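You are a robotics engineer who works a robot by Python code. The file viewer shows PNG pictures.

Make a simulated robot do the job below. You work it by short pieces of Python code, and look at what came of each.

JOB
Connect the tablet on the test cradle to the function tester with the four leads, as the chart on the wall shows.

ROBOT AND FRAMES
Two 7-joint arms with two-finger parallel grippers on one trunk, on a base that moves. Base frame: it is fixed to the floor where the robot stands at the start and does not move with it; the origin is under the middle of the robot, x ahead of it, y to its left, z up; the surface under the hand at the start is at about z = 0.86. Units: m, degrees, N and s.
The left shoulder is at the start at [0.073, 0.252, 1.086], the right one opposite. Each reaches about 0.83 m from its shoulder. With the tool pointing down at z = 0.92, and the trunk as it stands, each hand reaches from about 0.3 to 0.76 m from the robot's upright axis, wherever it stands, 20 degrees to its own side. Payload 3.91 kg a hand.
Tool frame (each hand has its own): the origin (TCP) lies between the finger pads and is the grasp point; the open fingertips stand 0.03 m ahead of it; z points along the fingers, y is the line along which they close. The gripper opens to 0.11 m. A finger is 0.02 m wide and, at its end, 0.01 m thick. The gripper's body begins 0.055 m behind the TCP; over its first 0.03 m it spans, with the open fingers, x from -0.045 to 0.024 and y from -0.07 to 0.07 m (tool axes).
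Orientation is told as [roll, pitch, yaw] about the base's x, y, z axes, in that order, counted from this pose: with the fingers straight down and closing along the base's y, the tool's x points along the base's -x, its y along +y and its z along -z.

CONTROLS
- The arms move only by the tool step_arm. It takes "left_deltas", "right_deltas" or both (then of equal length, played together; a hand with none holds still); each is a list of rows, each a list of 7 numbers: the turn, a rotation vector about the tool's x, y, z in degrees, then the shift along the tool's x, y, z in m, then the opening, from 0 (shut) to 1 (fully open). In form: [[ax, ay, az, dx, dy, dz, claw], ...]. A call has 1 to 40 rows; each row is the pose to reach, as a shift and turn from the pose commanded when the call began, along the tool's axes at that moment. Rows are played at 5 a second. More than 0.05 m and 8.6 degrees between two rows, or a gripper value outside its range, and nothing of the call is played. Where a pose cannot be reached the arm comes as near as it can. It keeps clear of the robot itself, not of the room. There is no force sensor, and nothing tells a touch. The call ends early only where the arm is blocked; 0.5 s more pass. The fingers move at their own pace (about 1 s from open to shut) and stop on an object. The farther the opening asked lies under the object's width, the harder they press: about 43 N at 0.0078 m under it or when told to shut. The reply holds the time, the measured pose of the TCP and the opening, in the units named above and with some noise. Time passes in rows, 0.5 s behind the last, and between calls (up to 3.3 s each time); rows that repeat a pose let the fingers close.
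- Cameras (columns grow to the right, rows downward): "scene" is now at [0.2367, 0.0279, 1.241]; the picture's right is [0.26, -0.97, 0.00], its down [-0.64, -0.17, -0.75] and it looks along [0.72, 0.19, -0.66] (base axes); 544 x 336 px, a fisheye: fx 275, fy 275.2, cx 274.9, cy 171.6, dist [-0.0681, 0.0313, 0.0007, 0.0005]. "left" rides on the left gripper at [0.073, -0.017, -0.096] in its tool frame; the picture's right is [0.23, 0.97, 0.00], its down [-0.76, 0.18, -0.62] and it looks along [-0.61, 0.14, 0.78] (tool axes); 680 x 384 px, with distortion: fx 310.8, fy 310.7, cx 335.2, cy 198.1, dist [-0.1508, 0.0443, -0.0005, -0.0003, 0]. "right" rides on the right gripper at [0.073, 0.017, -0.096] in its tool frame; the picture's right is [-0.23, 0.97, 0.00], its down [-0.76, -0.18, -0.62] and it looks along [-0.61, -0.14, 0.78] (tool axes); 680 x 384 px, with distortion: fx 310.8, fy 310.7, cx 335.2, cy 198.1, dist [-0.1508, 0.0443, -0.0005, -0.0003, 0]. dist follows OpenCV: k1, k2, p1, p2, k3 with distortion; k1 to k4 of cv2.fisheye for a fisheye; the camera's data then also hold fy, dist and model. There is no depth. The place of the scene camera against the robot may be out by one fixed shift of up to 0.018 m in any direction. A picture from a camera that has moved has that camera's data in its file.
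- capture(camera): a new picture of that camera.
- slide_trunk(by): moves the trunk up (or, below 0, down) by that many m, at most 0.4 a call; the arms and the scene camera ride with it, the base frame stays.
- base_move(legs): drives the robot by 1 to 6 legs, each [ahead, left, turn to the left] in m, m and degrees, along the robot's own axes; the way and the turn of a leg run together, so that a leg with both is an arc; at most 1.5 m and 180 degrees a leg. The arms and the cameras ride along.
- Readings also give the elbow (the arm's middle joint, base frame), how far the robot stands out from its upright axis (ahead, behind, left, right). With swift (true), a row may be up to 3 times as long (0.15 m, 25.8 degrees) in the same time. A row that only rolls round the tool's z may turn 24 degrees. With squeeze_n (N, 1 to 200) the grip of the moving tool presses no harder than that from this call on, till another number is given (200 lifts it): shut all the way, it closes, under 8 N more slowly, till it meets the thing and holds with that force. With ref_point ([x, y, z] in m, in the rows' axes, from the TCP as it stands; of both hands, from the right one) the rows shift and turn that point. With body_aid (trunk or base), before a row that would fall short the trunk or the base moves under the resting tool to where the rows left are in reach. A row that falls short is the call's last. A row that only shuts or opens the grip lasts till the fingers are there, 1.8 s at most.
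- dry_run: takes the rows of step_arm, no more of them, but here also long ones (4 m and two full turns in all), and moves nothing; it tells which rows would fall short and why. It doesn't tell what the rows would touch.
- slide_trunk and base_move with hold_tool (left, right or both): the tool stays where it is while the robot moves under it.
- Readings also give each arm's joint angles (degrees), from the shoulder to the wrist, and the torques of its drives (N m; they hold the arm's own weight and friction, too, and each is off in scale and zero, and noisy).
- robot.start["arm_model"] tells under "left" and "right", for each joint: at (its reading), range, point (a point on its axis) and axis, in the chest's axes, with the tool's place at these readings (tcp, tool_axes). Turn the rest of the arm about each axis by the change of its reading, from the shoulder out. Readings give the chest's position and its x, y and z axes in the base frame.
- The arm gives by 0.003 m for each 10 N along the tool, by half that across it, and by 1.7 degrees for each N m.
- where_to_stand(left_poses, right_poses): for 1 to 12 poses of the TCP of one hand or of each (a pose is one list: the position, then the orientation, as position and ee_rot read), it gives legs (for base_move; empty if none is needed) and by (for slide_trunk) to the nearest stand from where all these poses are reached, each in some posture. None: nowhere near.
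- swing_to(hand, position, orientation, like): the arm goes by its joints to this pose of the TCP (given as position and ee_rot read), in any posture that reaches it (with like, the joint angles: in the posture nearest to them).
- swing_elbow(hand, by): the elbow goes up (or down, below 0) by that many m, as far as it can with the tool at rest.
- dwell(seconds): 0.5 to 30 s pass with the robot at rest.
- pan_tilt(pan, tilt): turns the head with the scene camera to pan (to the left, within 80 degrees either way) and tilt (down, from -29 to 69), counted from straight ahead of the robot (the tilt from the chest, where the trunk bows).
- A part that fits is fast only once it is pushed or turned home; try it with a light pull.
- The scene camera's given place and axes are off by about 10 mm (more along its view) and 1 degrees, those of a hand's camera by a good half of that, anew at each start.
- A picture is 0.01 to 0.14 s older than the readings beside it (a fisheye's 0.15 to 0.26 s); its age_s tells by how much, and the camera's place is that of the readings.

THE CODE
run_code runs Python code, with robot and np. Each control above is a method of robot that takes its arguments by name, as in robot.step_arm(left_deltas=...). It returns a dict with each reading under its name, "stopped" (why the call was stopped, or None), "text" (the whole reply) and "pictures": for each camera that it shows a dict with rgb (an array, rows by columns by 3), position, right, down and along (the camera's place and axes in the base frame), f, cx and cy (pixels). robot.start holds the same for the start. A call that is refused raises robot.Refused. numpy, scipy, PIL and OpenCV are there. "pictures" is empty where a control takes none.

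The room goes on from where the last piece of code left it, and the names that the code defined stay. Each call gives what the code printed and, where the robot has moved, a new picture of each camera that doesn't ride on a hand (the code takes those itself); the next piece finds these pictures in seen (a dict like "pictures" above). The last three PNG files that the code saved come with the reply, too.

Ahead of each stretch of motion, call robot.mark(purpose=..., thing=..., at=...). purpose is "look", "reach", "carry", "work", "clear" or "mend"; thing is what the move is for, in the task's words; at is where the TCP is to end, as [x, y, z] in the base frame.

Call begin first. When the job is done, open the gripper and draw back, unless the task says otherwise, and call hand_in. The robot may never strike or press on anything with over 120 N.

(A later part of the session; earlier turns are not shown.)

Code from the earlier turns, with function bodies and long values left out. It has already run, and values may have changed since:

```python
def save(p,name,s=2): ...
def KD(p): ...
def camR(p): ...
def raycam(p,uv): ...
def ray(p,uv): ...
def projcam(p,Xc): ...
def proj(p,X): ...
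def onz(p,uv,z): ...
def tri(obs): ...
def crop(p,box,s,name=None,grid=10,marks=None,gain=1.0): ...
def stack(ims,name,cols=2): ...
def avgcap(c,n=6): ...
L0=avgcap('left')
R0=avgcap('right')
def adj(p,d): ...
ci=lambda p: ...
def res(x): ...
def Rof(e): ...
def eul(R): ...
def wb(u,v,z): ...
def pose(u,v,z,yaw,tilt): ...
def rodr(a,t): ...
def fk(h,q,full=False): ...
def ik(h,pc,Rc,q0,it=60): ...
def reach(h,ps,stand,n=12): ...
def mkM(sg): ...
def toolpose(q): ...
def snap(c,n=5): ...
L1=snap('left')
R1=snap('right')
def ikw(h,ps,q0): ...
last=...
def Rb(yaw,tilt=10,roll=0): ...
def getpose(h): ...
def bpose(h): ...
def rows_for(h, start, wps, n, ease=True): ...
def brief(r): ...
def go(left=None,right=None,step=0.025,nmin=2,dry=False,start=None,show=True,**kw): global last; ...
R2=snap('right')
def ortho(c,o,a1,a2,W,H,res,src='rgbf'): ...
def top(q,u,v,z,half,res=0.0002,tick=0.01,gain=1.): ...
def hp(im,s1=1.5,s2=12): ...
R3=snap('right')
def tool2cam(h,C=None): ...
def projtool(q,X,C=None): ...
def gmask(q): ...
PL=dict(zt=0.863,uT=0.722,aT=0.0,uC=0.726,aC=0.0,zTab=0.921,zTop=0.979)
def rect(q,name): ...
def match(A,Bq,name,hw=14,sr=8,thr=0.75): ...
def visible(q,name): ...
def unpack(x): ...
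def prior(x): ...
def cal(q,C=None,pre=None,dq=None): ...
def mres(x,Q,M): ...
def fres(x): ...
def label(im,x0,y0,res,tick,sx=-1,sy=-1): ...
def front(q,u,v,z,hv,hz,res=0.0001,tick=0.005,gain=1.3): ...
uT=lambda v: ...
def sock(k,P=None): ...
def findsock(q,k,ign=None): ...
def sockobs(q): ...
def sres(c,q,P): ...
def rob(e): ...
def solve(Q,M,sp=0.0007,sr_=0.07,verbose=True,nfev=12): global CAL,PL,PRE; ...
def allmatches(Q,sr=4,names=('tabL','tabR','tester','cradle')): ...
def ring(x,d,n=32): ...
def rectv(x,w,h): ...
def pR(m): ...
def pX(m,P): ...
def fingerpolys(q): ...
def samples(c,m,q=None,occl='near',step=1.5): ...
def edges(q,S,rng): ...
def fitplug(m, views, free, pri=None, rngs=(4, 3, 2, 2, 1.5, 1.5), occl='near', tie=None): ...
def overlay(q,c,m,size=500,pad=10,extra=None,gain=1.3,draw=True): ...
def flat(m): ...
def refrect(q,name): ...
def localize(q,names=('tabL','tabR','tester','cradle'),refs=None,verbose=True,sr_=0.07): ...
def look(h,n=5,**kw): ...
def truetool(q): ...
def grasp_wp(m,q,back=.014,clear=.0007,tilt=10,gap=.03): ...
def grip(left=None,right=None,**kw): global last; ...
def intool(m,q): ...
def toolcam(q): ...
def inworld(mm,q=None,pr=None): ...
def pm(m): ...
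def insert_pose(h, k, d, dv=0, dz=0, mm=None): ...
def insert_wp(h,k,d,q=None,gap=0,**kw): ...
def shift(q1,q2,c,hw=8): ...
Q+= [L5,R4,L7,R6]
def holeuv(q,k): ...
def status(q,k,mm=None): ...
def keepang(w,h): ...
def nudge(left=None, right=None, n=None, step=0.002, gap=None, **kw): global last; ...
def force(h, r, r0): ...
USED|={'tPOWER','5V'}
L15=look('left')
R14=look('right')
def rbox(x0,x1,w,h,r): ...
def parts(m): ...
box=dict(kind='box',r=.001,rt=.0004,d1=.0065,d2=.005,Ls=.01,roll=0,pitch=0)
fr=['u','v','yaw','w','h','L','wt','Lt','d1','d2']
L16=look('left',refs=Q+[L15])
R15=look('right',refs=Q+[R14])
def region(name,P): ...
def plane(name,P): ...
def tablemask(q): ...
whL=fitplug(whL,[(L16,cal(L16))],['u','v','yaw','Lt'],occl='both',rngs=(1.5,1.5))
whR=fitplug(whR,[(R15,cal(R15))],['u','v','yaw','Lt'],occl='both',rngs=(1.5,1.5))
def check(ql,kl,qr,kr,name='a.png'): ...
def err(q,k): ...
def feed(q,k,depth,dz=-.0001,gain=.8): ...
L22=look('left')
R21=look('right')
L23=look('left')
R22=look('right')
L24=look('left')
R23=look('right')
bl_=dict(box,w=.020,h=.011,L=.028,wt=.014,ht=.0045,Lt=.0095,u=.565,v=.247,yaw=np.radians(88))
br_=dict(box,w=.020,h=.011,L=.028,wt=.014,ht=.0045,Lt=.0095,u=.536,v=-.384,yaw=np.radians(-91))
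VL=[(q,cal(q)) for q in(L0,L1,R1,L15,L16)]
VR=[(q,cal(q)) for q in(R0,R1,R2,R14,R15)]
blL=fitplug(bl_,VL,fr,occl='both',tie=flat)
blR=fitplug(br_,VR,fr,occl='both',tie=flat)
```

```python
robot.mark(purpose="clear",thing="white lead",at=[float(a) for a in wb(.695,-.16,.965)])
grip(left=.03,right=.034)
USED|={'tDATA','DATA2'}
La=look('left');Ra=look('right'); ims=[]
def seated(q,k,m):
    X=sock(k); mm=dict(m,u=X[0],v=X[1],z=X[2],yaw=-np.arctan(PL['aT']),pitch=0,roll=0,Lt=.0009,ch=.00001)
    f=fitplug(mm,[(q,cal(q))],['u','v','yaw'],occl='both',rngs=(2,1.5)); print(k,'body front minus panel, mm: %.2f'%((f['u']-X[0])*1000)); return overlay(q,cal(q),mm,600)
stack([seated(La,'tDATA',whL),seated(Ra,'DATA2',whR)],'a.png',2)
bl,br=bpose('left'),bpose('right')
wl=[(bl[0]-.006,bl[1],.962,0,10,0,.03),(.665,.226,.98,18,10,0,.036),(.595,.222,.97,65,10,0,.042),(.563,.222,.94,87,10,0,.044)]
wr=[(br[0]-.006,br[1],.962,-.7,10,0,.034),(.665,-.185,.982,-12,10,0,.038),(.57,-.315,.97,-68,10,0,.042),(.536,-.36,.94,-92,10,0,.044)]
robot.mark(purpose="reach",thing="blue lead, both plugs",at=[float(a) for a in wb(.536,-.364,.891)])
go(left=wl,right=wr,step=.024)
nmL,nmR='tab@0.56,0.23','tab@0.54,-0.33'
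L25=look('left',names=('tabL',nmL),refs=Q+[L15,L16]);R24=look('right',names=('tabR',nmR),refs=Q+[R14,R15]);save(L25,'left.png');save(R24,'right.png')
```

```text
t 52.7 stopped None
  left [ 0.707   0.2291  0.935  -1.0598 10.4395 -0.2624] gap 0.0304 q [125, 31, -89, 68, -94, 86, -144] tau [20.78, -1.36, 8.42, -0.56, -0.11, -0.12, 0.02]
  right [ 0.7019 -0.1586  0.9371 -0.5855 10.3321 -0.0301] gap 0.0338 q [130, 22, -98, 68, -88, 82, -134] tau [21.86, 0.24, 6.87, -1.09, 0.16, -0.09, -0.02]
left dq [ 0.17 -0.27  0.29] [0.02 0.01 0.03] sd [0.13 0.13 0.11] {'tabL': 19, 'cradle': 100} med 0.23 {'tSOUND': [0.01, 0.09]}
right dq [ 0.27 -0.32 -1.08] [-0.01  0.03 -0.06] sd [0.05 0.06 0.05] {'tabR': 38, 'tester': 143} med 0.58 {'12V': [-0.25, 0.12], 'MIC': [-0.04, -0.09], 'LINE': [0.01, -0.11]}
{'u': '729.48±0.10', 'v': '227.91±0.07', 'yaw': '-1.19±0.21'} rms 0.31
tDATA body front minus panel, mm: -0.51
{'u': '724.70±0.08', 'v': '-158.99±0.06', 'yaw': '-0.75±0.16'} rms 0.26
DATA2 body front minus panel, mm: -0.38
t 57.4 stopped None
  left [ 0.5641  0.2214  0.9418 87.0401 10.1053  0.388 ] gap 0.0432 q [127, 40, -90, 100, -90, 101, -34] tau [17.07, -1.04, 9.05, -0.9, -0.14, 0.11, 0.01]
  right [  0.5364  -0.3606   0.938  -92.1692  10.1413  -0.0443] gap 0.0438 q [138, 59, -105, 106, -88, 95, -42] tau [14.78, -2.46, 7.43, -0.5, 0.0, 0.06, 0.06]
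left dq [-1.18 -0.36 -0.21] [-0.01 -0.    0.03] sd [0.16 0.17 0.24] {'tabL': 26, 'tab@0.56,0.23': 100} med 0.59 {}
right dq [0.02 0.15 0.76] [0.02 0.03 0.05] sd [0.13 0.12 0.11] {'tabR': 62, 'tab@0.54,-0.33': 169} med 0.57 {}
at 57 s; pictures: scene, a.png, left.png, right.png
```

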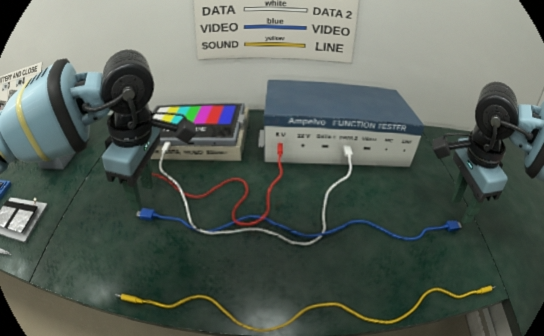

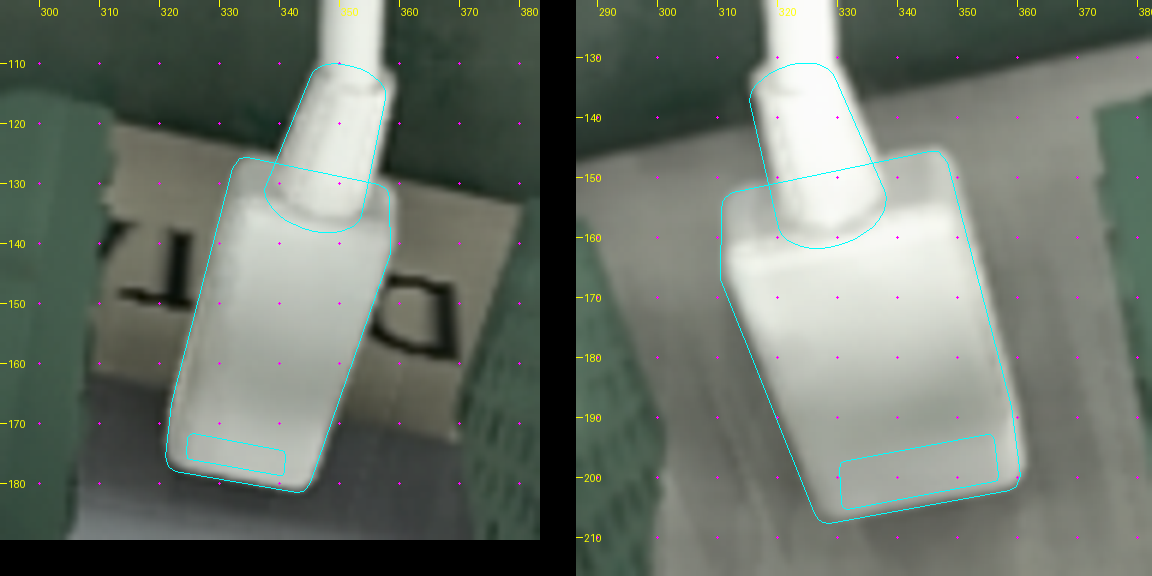

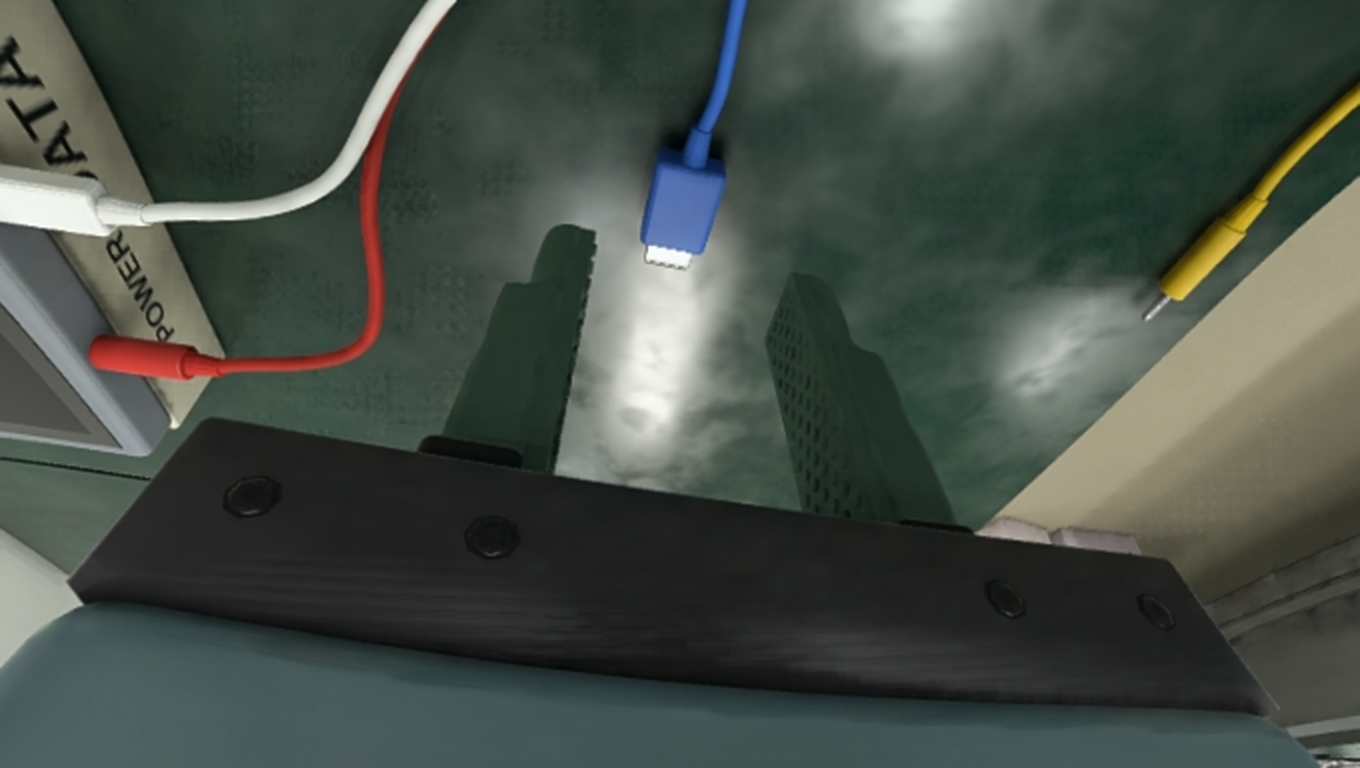

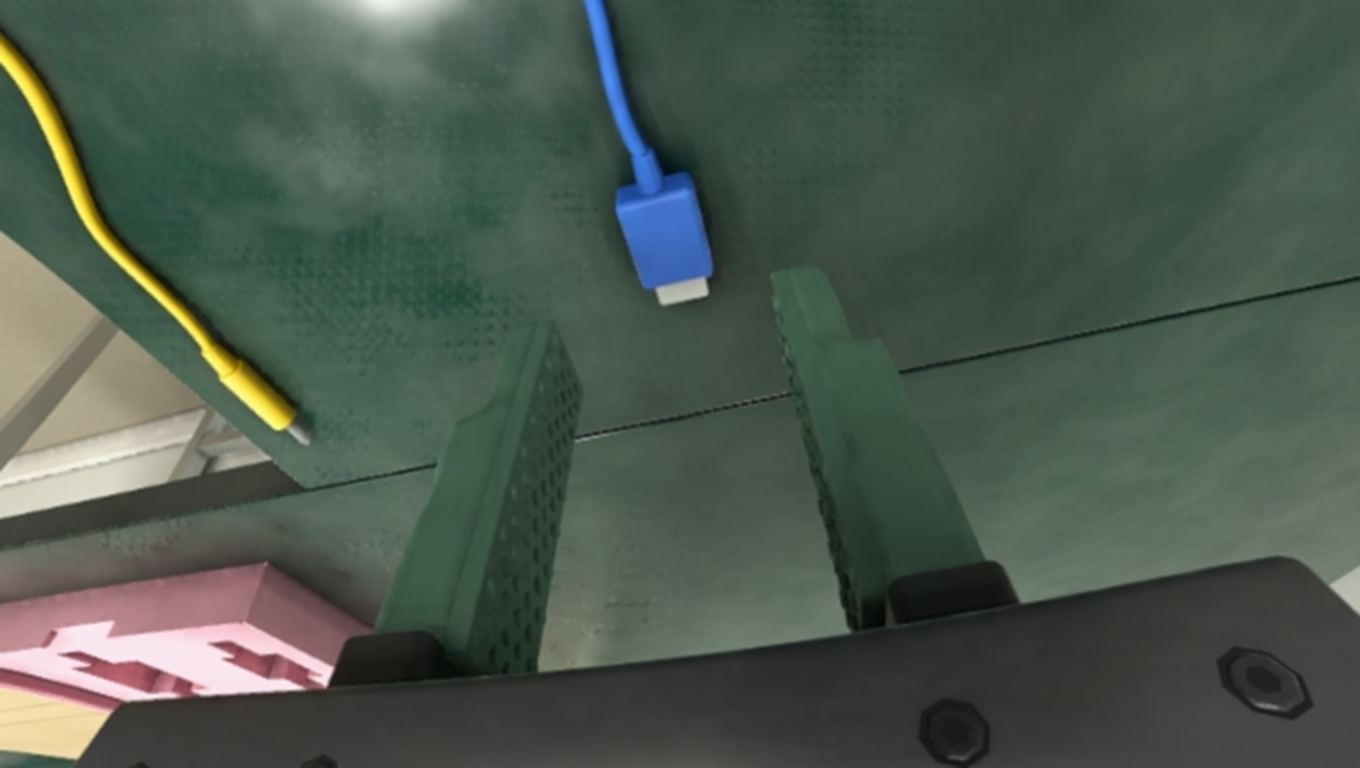

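```python
for m in(blL,blR): m.update(w=.0196,h=.011,L=.0272,wt=.014,Lt=.0084,d1=.0072,d2=.0054); flat(m)
blL=fitplug(blL,[(L25,cal(L25))],['u','v','yaw'],occl='both'); blR=fitplug(blR,[(R24,cal(R24))],['u','v','yaw'],occl='both',rngs=(6,4,3,2,1.5))
ims=[overlay(L25,cal(L25),blL,500),overlay(R24,cal(R24),blR,500)]
gL=grasp_wp(blL,L25,back=.0145,clear=.001,gap=.038); gR=grasp_wp(blR,R24,back=.0145,clear=.001,gap=.038); print(np.array(gL),np.array(gR))
assert abs(blL['u']-.564)<.005 and abs(blR['u']-.535)<.005
go(left=[gL],right=[gR],step=.01)
L26=look('left',names=('tabL',nmL),refs=Q+[L15,L16,L25]);R25=look('right',names=('tabR',nmR),refs=Q+[R14,R15,R24])
blL=fitplug(blL,[(L26,cal(L26))],['u','v','yaw'],occl='both',rngs=(3,2,1.5)); blR=fitplug(blR,[(R25,cal(R25))],['u','v','yaw'],occl='both',rngs=(3,2,1.5))
for q,m in((L26,blL),(R25,blR)):
    p,R=truetool(q); print('corner clearance',(p+R@[.01,0,.03])[2]-PL['zt'],pm(intool(m,q)))
stack(ims+[overlay(L26,cal(L26),blL,500),overlay(R25,cal(R25),blR,500)],'a.png',2)
```

```text
{'u': '564.12±0.08', 'v': '246.30±0.15', 'yaw': '86.94±0.22'} rms 0.34
{'u': '535.26±0.08', 'v': '-383.30±0.10', 'yaw': '-91.67±0.20'} rms 0.43
[ 0.5642  0.227   0.8914 86.9422 10.      0.      0.038 ] [  0.5358  -0.3638   0.8904 -91.6686  10.       0.       0.038 ]
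t 59.2 stopped None
  left [ 0.5635  0.2272  0.8913 87.0755 10.218   0.1335] gap 0.0381 q [124, 41, -94, 101, -94, 96, -33] tau [16.63, -1.41, 8.71, -0.45, -0.2, -0.03, 0.07]
  right [  0.5362  -0.3653   0.8918 -91.6547   9.6291  -0.2705] gap 0.0378 q [136, 60, -109, 107, -91, 89, -42] tau [15.01, -1.07, 7.36, -0.48, -0.02, -0.05, 0.04]
left dq [ 0.1  -0.36 -0.69] [-0.02 -0.   -0.01] sd [0.12 0.11 0.14] {'tabL': 17, 'tab@0.56,0.23': 88} med 0.71 {}
right dq [-0.36  1.25 -0.55] [ 0.02 -0.02  0.01] sd [0.09 0.07 0.06] {'tabR': 63, 'tab@0.54,-0.33': 168} med 0.54 {}
{'u': '563.89±0.06', 'v': '246.37±0.08', 'yaw': '87.14±0.17'} rms 0.28
{'u': '535.25±0.06', 'v': '-383.34±0.07', 'yaw': '-91.63±0.16'} rms 0.38
corner clearance 0.00042810772241530515 [ 14.56   0.66 -29.27   0.05  10.2   -0.12]
corner clearance 0.0011464591778058697 [ 14.49   0.1  -29.73   0.06   9.61   0.26]
at 59 s; pictures: scene, a.png
```

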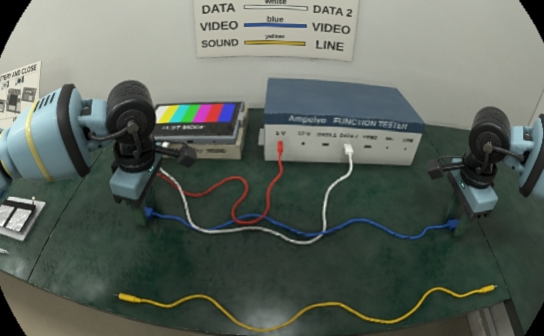

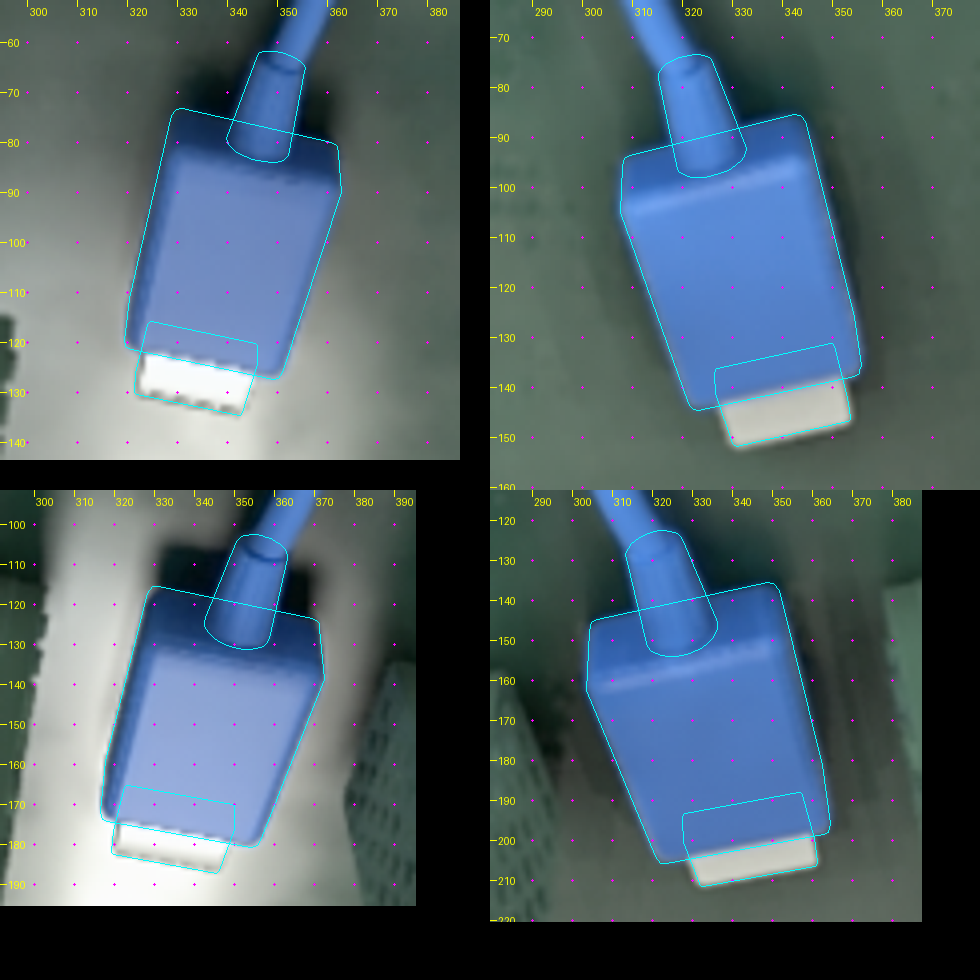

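```python
HAND={'left':intool(blL,L26),'right':intool(blR,R25)}
for h in HAND: HAND[h].update(v=0,yaw=0,roll=0)
grip(left=0,right=0)
assert all(.017<last[h+'_finger_gap']<.021 for h in HAND)
for h in HAND:
    q=snap(h); q['gap']=last[h+'_finger_gap']; print(pm(HAND[h])); m=fitplug(HAND[h],[(q,toolcam(q))],['u','v','yaw'],rngs=(3,2,1.5))
pL=insert_wp('left','tVIDEO',.006);pRr=insert_wp('right','VIDEO',.006); print(np.array(pL),np.array(pRr))
robot.mark(purpose="carry",thing="blue lead to VIDEO and VIDEO",at=[float(a) for a in wb(*pRr[:3])])
go(left=[(.564,.225,.925,83,10,0,0),(.585,.19,.958,45,10,0,0),(.635,.172,.955,8,10,0,0),(.675,.173,.94,0,10,0,0),pL],
   right=[(.537,-.36,.925,-87,10,0,0),(.57,-.29,.955,-42,10,0,0),(.625,-.228,.95,-10,10,0,0),(.668,-.209,.94,-1,10,0,0),pRr],step=.022)
L27=look('left');R26=look('right');save(L27,'left.png');save(R26,'right.png'); FREE=last
check(L27,'tVIDEO',R26,'VIDEO')
```

```text
t 60.0 stopped None
  left [ 0.5635  0.2271  0.8914 87.0731 10.2138  0.121 ] gap 0.0186 q [124, 41, -94, 101, -94, 96, -33] tau [16.89, -0.53, 9.04, -0.54, -0.13, 0.15, 0.05]
  right [  0.5362  -0.3653   0.8917 -91.6546   9.6254  -0.2694] gap 0.0191 q [136, 60, -109, 107, -91, 89, -42] tau [15.27, -1.33, 7.31, -0.23, 0.03, 0.0, 0.12]
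[ 14.56   0.   -29.27   0.    10.2    0.  ]
{'u': '14.63±0.08', 'v': '-0.32±0.10', 'yaw': '-0.72±0.24'} rms 0.34
[ 14.49   0.   -29.73   0.     9.61   0.  ]
{'u': '14.61±0.06', 'v': '-0.04±0.08', 'yaw': '-0.28±0.20'} rms 0.30
[ 0.6953  0.1743  0.9354 -0.7398 10.1984  0.      0.    ] [ 0.6908 -0.2061  0.9359 -0.7398  9.6121 -0.      0.    ]
t 65.1 stopped None
  left [ 0.6946  0.1733  0.9356 -0.9086 10.5982 -0.3446] gap 0.0186 q [125, 26, -89, 71, -95, 85, -136] tau [20.28, -0.22, 8.52, -0.13, -0.31, -0.3, 0.1]
  right [ 0.6905 -0.2033  0.9355 -0.5592  9.6552 -0.0784] gap 0.0191 q [130, 29, -100, 73, -88, 81, -135] tau [22.49, 0.45, 7.26, -0.36, 0.0, -0.29, 0.13]
left dq [ 0.28 -0.31  0.13] [-0.03 -0.01  0.  ] sd [0.11 0.1  0.11] {'tabL': 5, 'cradle': 71} med 0.31 {'tSOUND': [0.03, -0.05]}
right dq [ 0.63 -0.01 -0.09] [-0.15 -0.04 -0.09] sd [0.04 0.07 0.04] {'tabR': 46, 'tester': 137} med 0.66 {'12V': [-0.06, 0.1], 'DATA1': [-0.25, 0.13], 'LINE': [-0.17, -0.09]}
left tVIDEO tip-socket (in,left,up) mm [-6.27 -1.63  0.51] yaw,pitch,roll [-0.23 -0.42 -0.37]
  nominal u 14.56 {'u': '14.82±0.08', 'v': '0.10±0.11', 'yaw': '0.24±0.23'} rms 0.37
  force [0. 0. 0.]
right VIDEO tip-socket (in,left,up) mm [-5.64  2.71 -0.47] yaw,pitch,roll [ 0.08 -0.09 -0.23]
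  nominal u 14.49 {'u': '14.79±0.07', 'v': '-0.11±0.13', 'yaw': '-0.72±0.26'} rms 0.29
  force [0. 0. 0.]
at 65 s; pictures: scene, left.png, right.png, a.png
```

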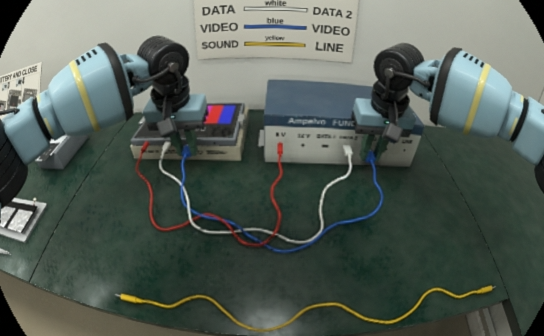

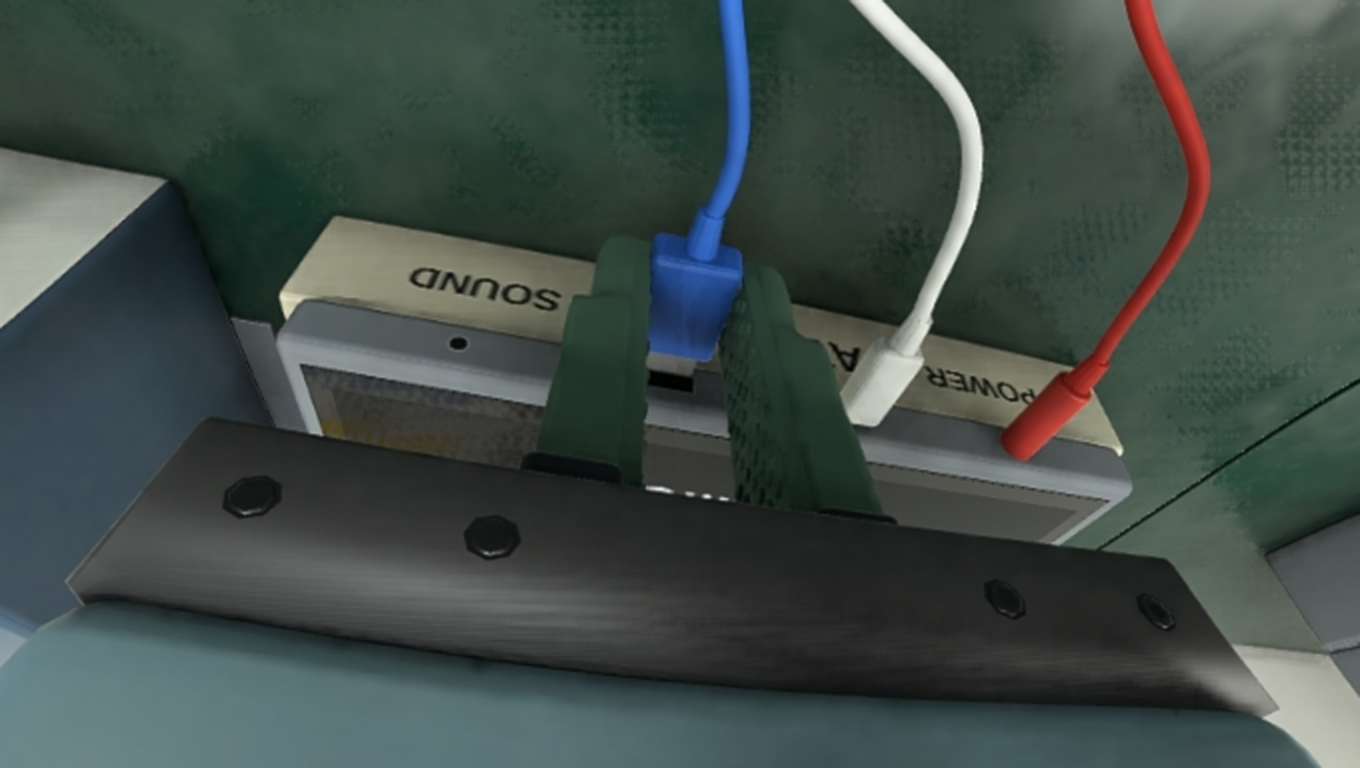

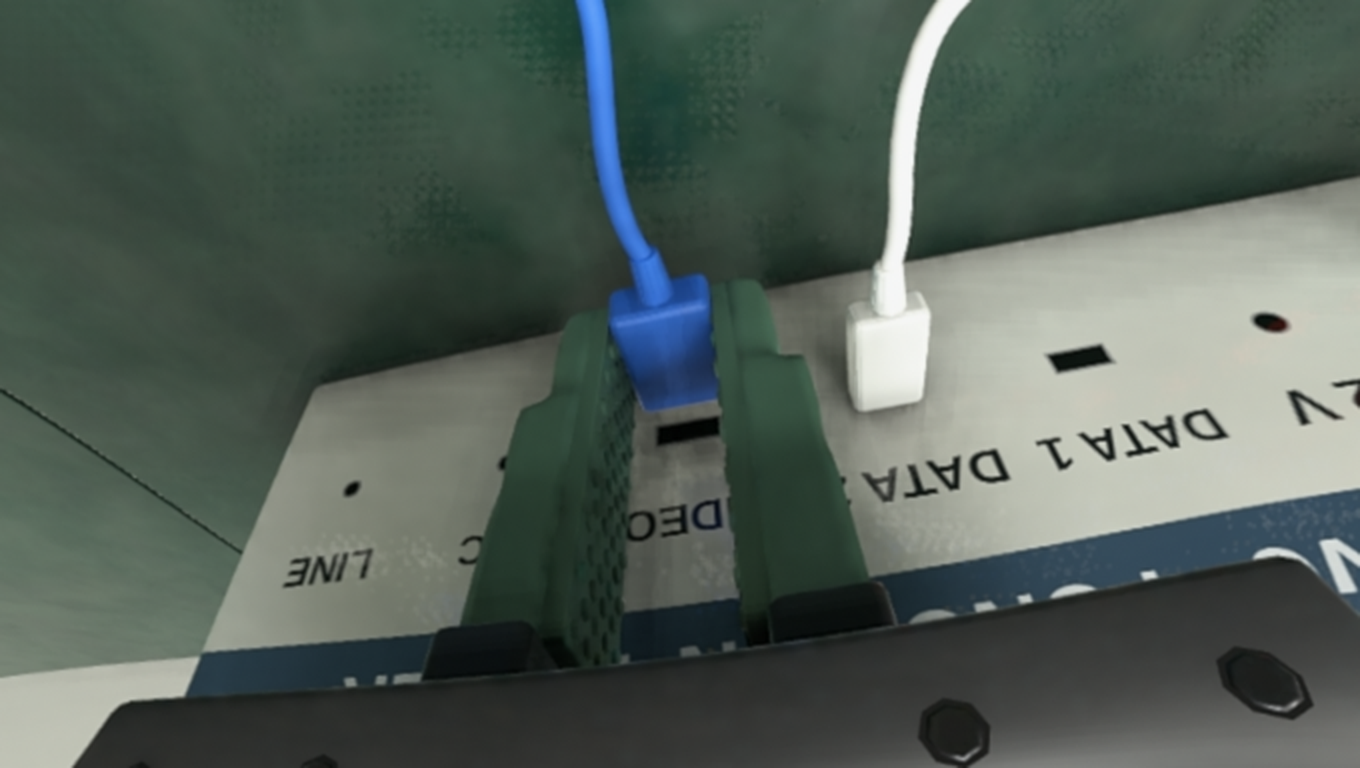

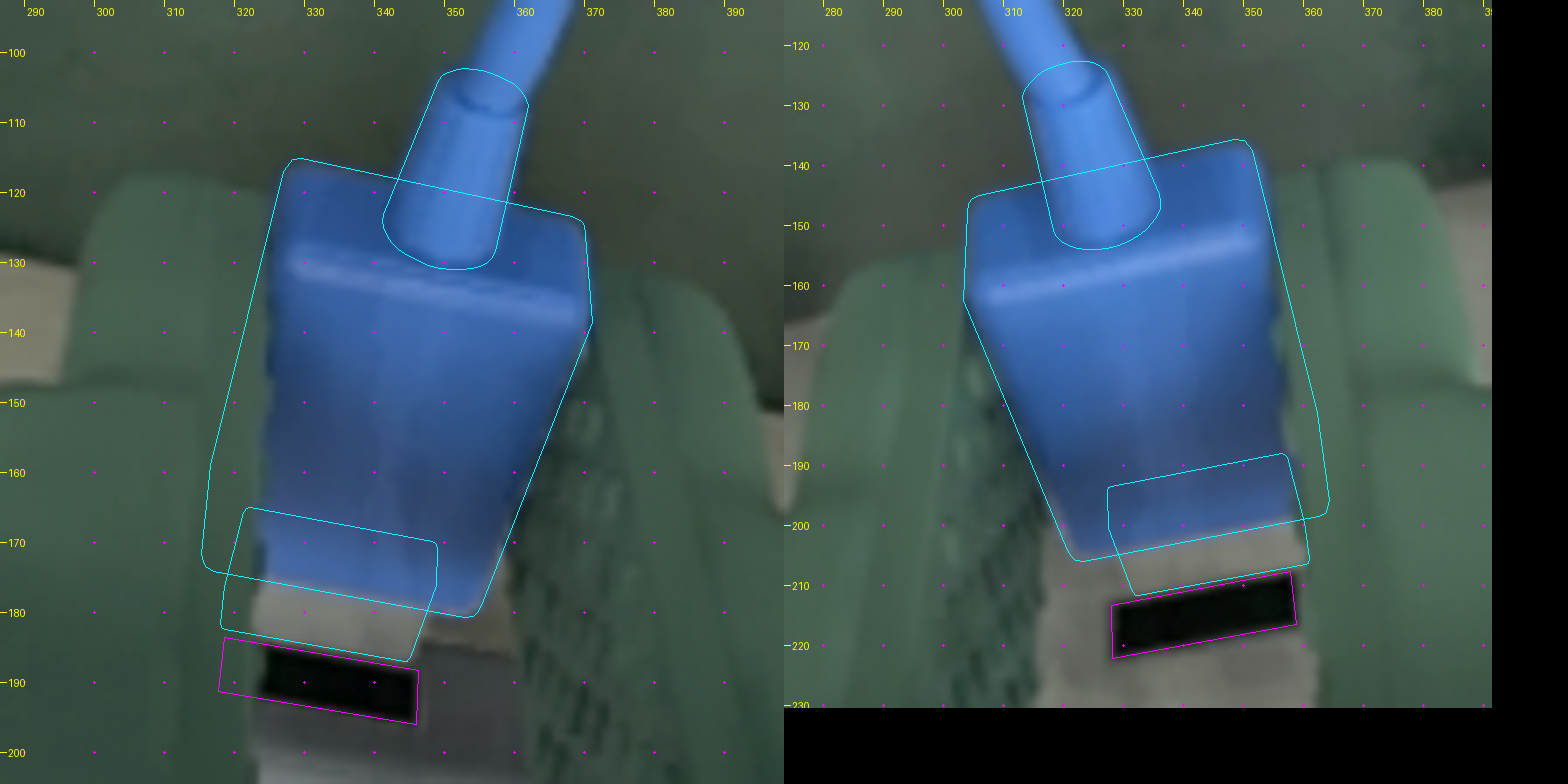

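```python
robot.mark(purpose="work",thing="blue plugs into VIDEO and VIDEO",at=[float(a) for a in wb(*insert_wp('right','VIDEO',-.0085,R26)[:3])])
nudge(left=np.array([-.0015,0,-.0002])-err(L27,'tVIDEO'),right=np.array([-.0015,0,-.0002])-err(R26,'VIDEO'))
L28=look('left');R27=look('right'); FREE=last; check(L28,'tVIDEO',R27,'VIDEO')
```

```text
t 66.0 stopped None
  left [ 0.6991  0.1743  0.9347 -0.941  10.6095 -0.4246] gap 0.0186 q [124, 26, -89, 70, -95, 85, -137] tau [21.09, -0.97, 8.52, -0.45, -0.2, -0.12, 0.08]
  right [ 0.6936 -0.2066  0.9377 -0.6248  9.7203 -0.0957] gap 0.0191 q [130, 29, -99, 72, -87, 81, -136] tau [21.49, 0.49, 7.26, -0.45, -0.04, -0.22, 0.0]
left dq [ 0.53 -0.    0.39] [-0.01 -0.01  0.02] sd [0.11 0.1  0.11] {'tabL': 6, 'cradle': 78} med 0.28 {'tSOUND': [-0.04, -0.02]}
right dq [ 0.28  0.07 -0.99] [-0.15 -0.03 -0.1 ] sd [0.04 0.07 0.04] {'tabR': 44, 'tester': 132} med 0.65 {'12V': [-0.02, 0.14], 'DATA1': [-0.28, 0.13], 'LINE': [-0.19, -0.07]}
left tVIDEO tip-socket (in,left,up) mm [-1.47 -0.32 -0.13] yaw,pitch,roll [-0.25 -0.42 -0.42]
  nominal u 14.56 {'u': '14.77±0.07', 'v': '0.07±0.11', 'yaw': '0.21±0.24'} rms 0.33
  force [0. 0. 0.]
right VIDEO tip-socket (in,left,up) mm [-2.85 -0.53  0.87] yaw,pitch,roll [-0.   -0.14 -0.24]
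  nominal u 14.49 {'u': '14.65±0.07', 'v': '-0.17±0.13', 'yaw': '-0.84±0.26'} rms 0.29
  force [0. 0. 0.]
at 66 s; pictures: scene, a.png
```

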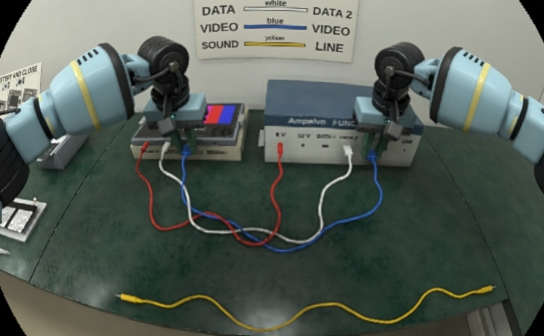

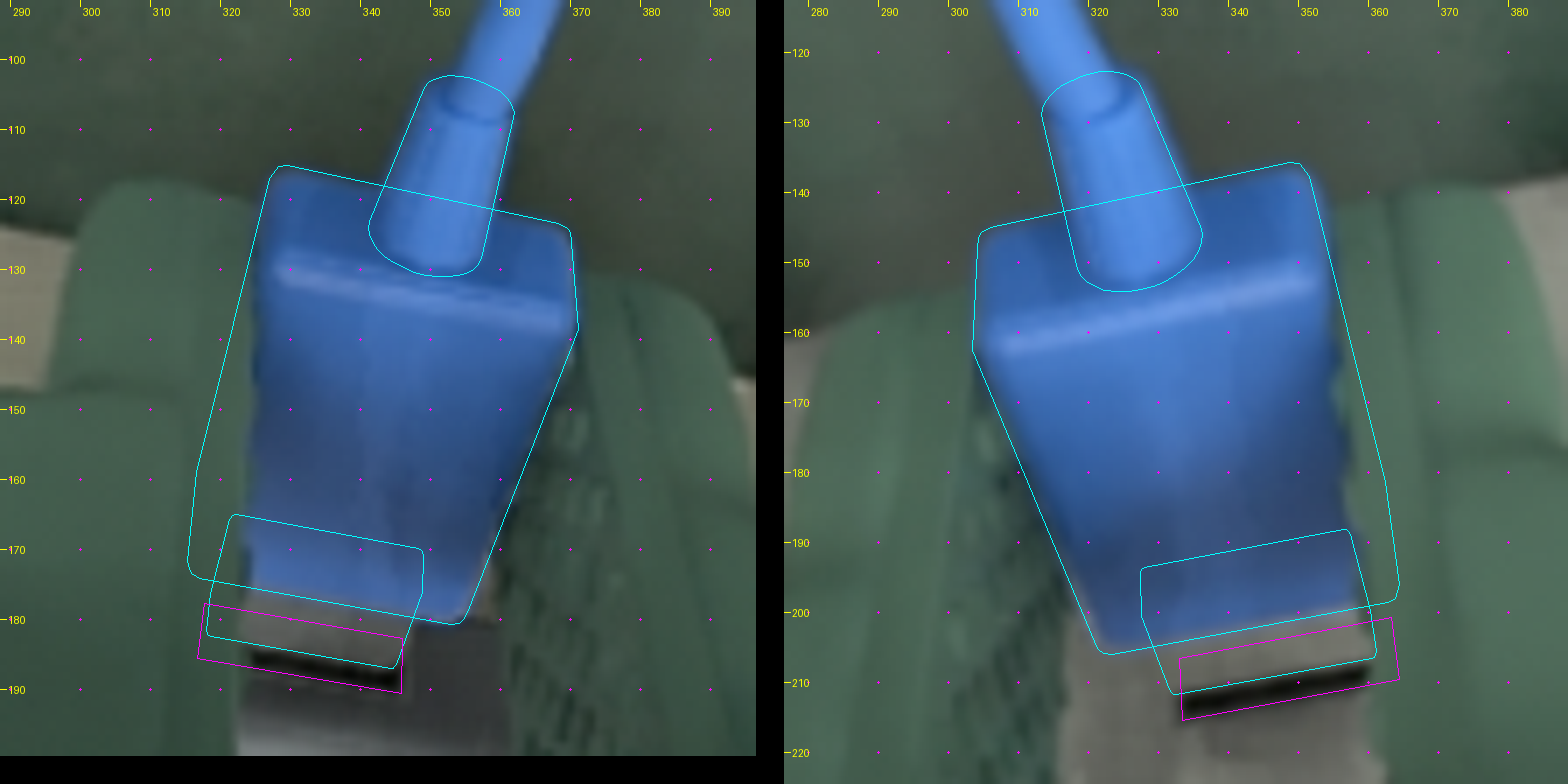

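```python
nudge(left=feed(L28,'tVIDEO',.006),right=feed(R27,'VIDEO',.006),step=.0015)
L29=look('left');R28=look('right'); check(L29,'tVIDEO',R28,'VIDEO')
```

```text
t 67.6 stopped None
  left [ 0.7049  0.1747  0.9357 -0.9668 10.1682 -0.4256] gap 0.0186 q [124, 25, -89, 67, -94, 85, -139] tau [21.95, -0.41, 8.77, -1.6, -1.16, -1.27, 0.04]
  right [ 0.6994 -0.207   0.9369 -0.3765  9.1593 -0.2504] gap 0.0191 q [130, 28, -99, 69, -87, 82, -138] tau [23.3, 0.52, 7.89, -2.0, -1.18, -1.26, 0.06]
left dq [-1.06  0.15 -0.38] [-0.01 -0.    0.02] sd [0.11 0.1  0.12] {'tabL': 7, 'cradle': 77} med 0.28 {'tSOUND': [-0.01, -0.03]}
right dq [ 0.21  1.06 -0.89] [-0.03 -0.06 -0.17] sd [0.04 0.06 0.04] {'tabR': 48, 'tester': 138} med 0.59 {'12V': [-0.02, 0.19], 'DATA1': [-0.25, 0.18], 'LINE': [-0.19, -0.11]}
left tVIDEO tip-socket (in,left,up) mm [ 2.51  0.23 -0.11] yaw,pitch,roll [-0.28  0.03 -0.43]
  nominal u 14.56 {'u': '14.69±0.09', 'v': '0.06±0.12', 'yaw': '0.18±0.26'} rms 0.36
  force [ 7.2 -0.3 -0.8]
right VIDEO tip-socket (in,left,up) mm [ 2.6   0.23 -0.1 ] yaw,pitch,roll [ 0.15  0.39 -0.28]
  nominal u 14.49 {'u': '14.66±0.10', 'v': '-0.12±0.12', 'yaw': '-0.71±0.24'} rms 0.31
  force [ 6.9 -0.7  0.9]
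at 68 s; pictures: scene, a.png
```

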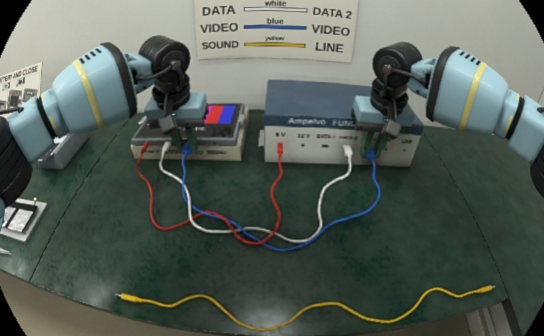

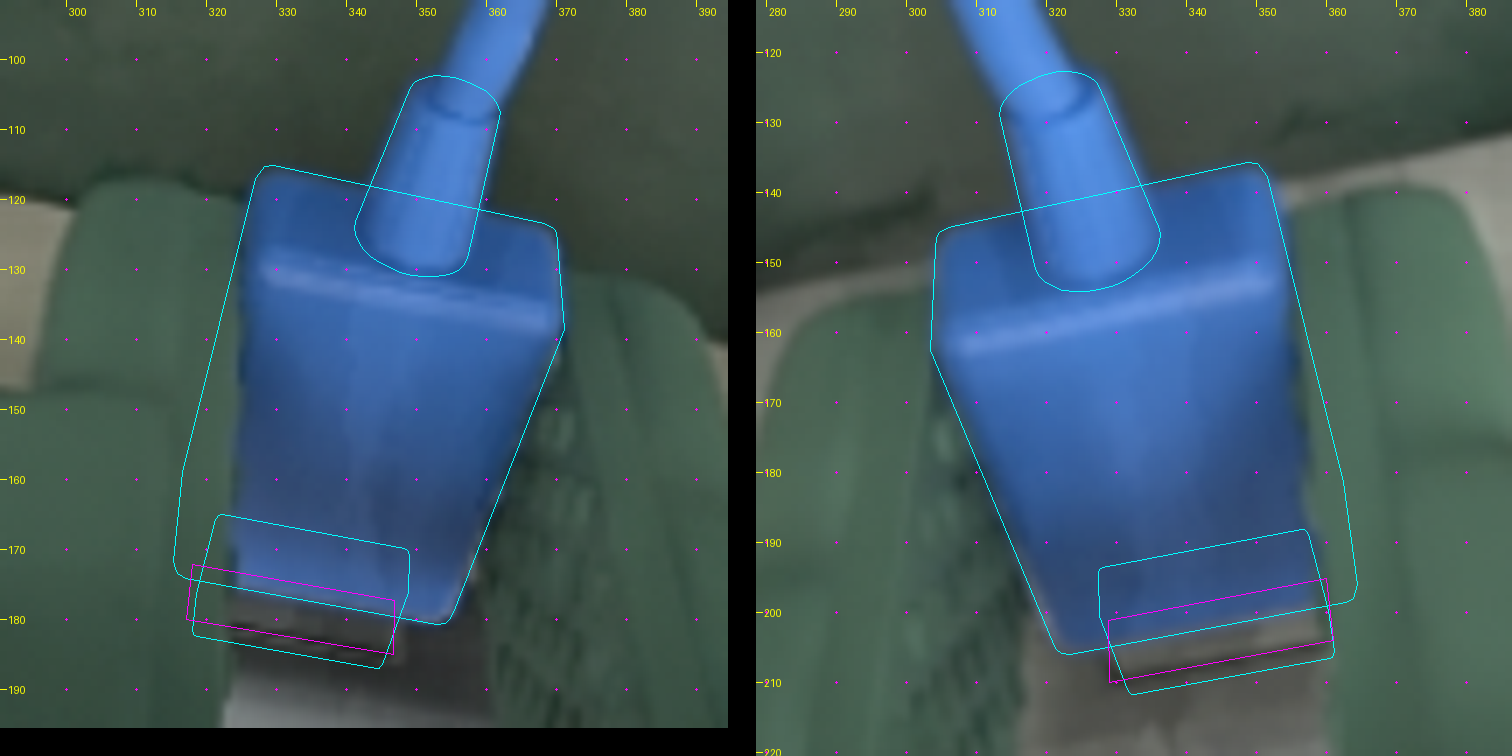

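```python
nudge(left=[.0122,0,0],right=[.0122,0,0],step=.0016)
L30=look('left');R29=look('right'); check(L30,'tVIDEO',R29,'VIDEO')
```

```text
t 69.5 stopped None
  left [ 0.7104  0.1749  0.9357 -0.9124  9.4026 -0.0683] gap 0.0186 q [124, 23, -89, 63, -94, 86, -141] tau [24.18, -0.88, 9.56, -3.05, -2.33, -3.75, 0.02]
  right [ 0.7069 -0.2065  0.9364 -0.3827  8.3401 -0.4027] gap 0.0191 q [129, 26, -99, 65, -86, 82, -140] tau [27.42, -0.1, 8.84, -3.7, -3.04, -4.41, 0.04]
left dq [-0.3  -0.57 -0.18] [-0.04 -0.   -0.02] sd [0.1  0.09 0.12] {'tabL': 6, 'cradle': 77} med 0.25 {'tSOUND': [0.1, 0.02]}
right dq [-1.29  0.41 -0.03] [-0.09 -0.06 -0.12] sd [0.04 0.07 0.04] {'tabR': 42, 'tester': 138} med 0.57 {'DATA1': [-0.4, 0.28], 'LINE': [-0.17, -0.15]}
left tVIDEO tip-socket (in,left,up) mm [ 8.43  0.05 -0.26] yaw,pitch,roll [-0.2   0.79 -0.1 ]
  nominal u 14.56 {'u': '14.63±0.08', 'v': '0.04±0.11', 'yaw': '0.14±0.24'} rms 0.35
  force [19.9 -3.  -1.6]
right VIDEO tip-socket (in,left,up) mm [ 8.24  0.05 -0.13] yaw,pitch,roll [ 0.17  1.21 -0.49]
  nominal u 14.49 {'u': '14.75±0.12', 'v': '-0.16±0.12', 'yaw': '-0.79±0.25'} rms 0.30
  force [23.7  1.5  0.8]
at 69 s; pictures: scene, a.png
```

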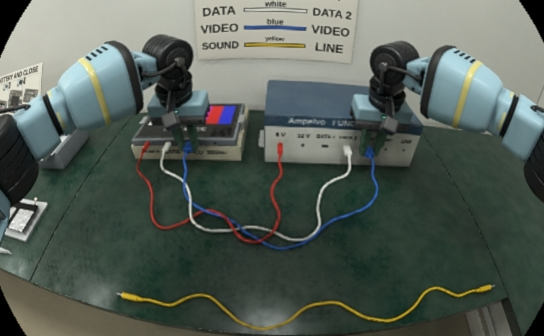

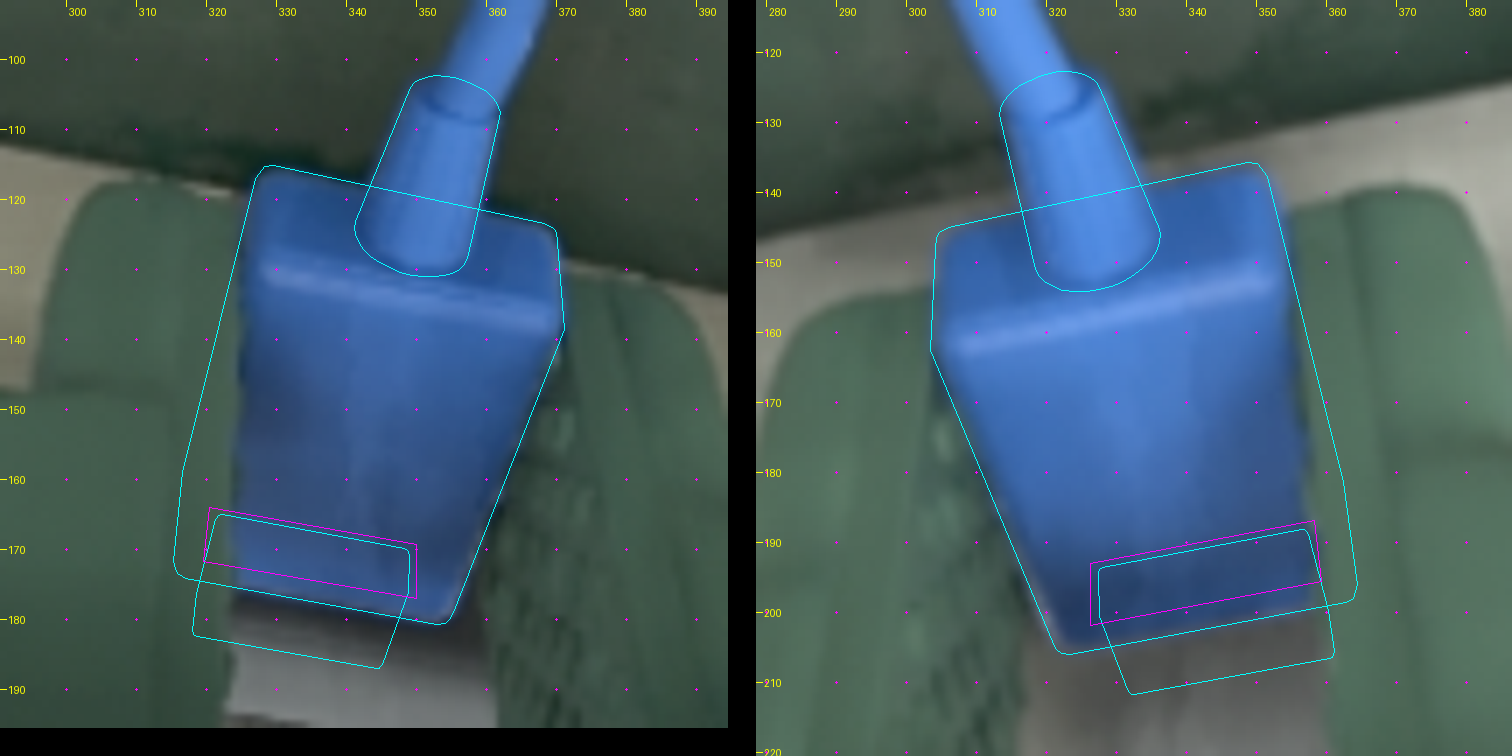

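```python
nudge(left=[-.0125,0,0],right=[-.0123,0,0],step=.003)
L31=look('left');R30=look('right'); check(L31,'tVIDEO',R30,'VIDEO')
ye=dict(kind='cyl',w=.010,L=.028,wt=.0035,Lt=.014,ch=.0008,d1=.007,d2=.0052,Ls=.01,roll=0,pitch=0)
yl=dict(ye,u=.390,v=.229,yaw=np.radians(90)); flat(yl); yr=dict(ye,u=.3815,v=-.404,yaw=np.radians(-90)); flat(yr)
VL=[(q,cal(q)) for q in(L1,L25)];VR=[(q,cal(q)) for q in(R0,L0,R3,R24,R25)]
fy=['u','v','yaw','w','L','Lt','d1','d2']
yeL=fitplug(yl,VL,fy,occl='both',tie=flat); yeR=fitplug(yr,VR,fy,occl='both',tie=flat)
stack([overlay(q,c,yeL,380) for q,c in VL]+[overlay(q,c,yeR,380) for q,c in VR],'b.png',4)
bl,br=bpose('left'),bpose('right')
wl=[(bl[0]-.008,bl[1],.964,0,10,0,.036),(.65,.178,.985,12,10,0,.038),(.47,.195,.975,68,10,0,.04),(.39,.204,.94,90,10,0,.04)]
wr=[(br[0]-.008,br[1],.964,-.7,10,0,.036),(.65,-.225,.985,-12,10,0,.038),(.46,-.34,.975,-68,10,0,.04),(.382,-.38,.94,-90,10,0,.04)]
go(left=wl+[(.39,.21,.891,90,10,0,.03)],right=wr+[(.382,-.385,.891,-90,10,0,.03)],dry=True);
```

```text
t 70.6 stopped None
  left [ 0.7092  0.1749  0.9351 -0.7876 10.7993 -0.3549] gap 0.0186 q [124, 24, -89, 67, -95, 85, -139] tau [19.16, -0.71, 7.28, 0.46, 0.32, 0.47, 0.09]
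  right [ 0.704  -0.2066  0.9356 -0.4395  9.9346 -0.2632] gap 0.0191 q [130, 28, -99, 69, -88, 81, -138] tau [21.99, 0.15, 7.28, 0.01, 0.73, 0.49, 0.07]
left dq [ 0.15 -0.37 -0.12] [ 0.02  0.   -0.07] sd [0.1  0.09 0.12] {'tabL': 4, 'cradle': 77} med 0.23 {'tSOUND': [0.06, 0.05]}
right dq [0.94 0.39 0.1 ] [ 0.01 -0.05 -0.17] sd [0.05 0.07 0.04] {'tabR': 38, 'tester': 136} med 0.57 {'DATA1': [-0.33, 0.24], 'LINE': [-0.17, -0.12]}
left tVIDEO tip-socket (in,left,up) mm [ 8.29  0.1  -0.14] yaw,pitch,roll [-0.18 -0.6  -0.33]
  nominal u 14.56 {'u': '14.64±0.08', 'v': '0.03±0.11', 'yaw': '0.14±0.25'} rms 0.32
  force [-3.   0.  -2.7]
right VIDEO tip-socket (in,left,up) mm [ 8.27  0.05 -0.05] yaw,pitch,roll [ 0.08 -0.37 -0.25]
  nominal u 14.49 {'u': '14.71±0.11', 'v': '-0.18±0.11', 'yaw': '-0.84±0.25'} rms 0.28
  force [-5.2  0.3  1.6]
{'u': '390.15±0.12', 'v': '228.86±0.29', 'yaw': '89.14±0.30', 'w': '9.66±0.11', 'L': '27.59±0.46', 'Lt': '12.55±0.50', 'd1': '7.64±0.53', 'd2': '5.59±0.39'} rms 0.25
{'u': '381.51±0.10', 'v': '-401.73±0.20', 'yaw': '-91.05±0.26', 'w': '9.88±0.07', 'L': '26.71±0.42', 'Lt': '13.75±0.33', 'd1': '7.85±0.42', 'd2': '5.72±0.30'} rms 0.32
DRY 22 every row is in reach
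at 71 s; pictures: scene, a.png, b.png
```

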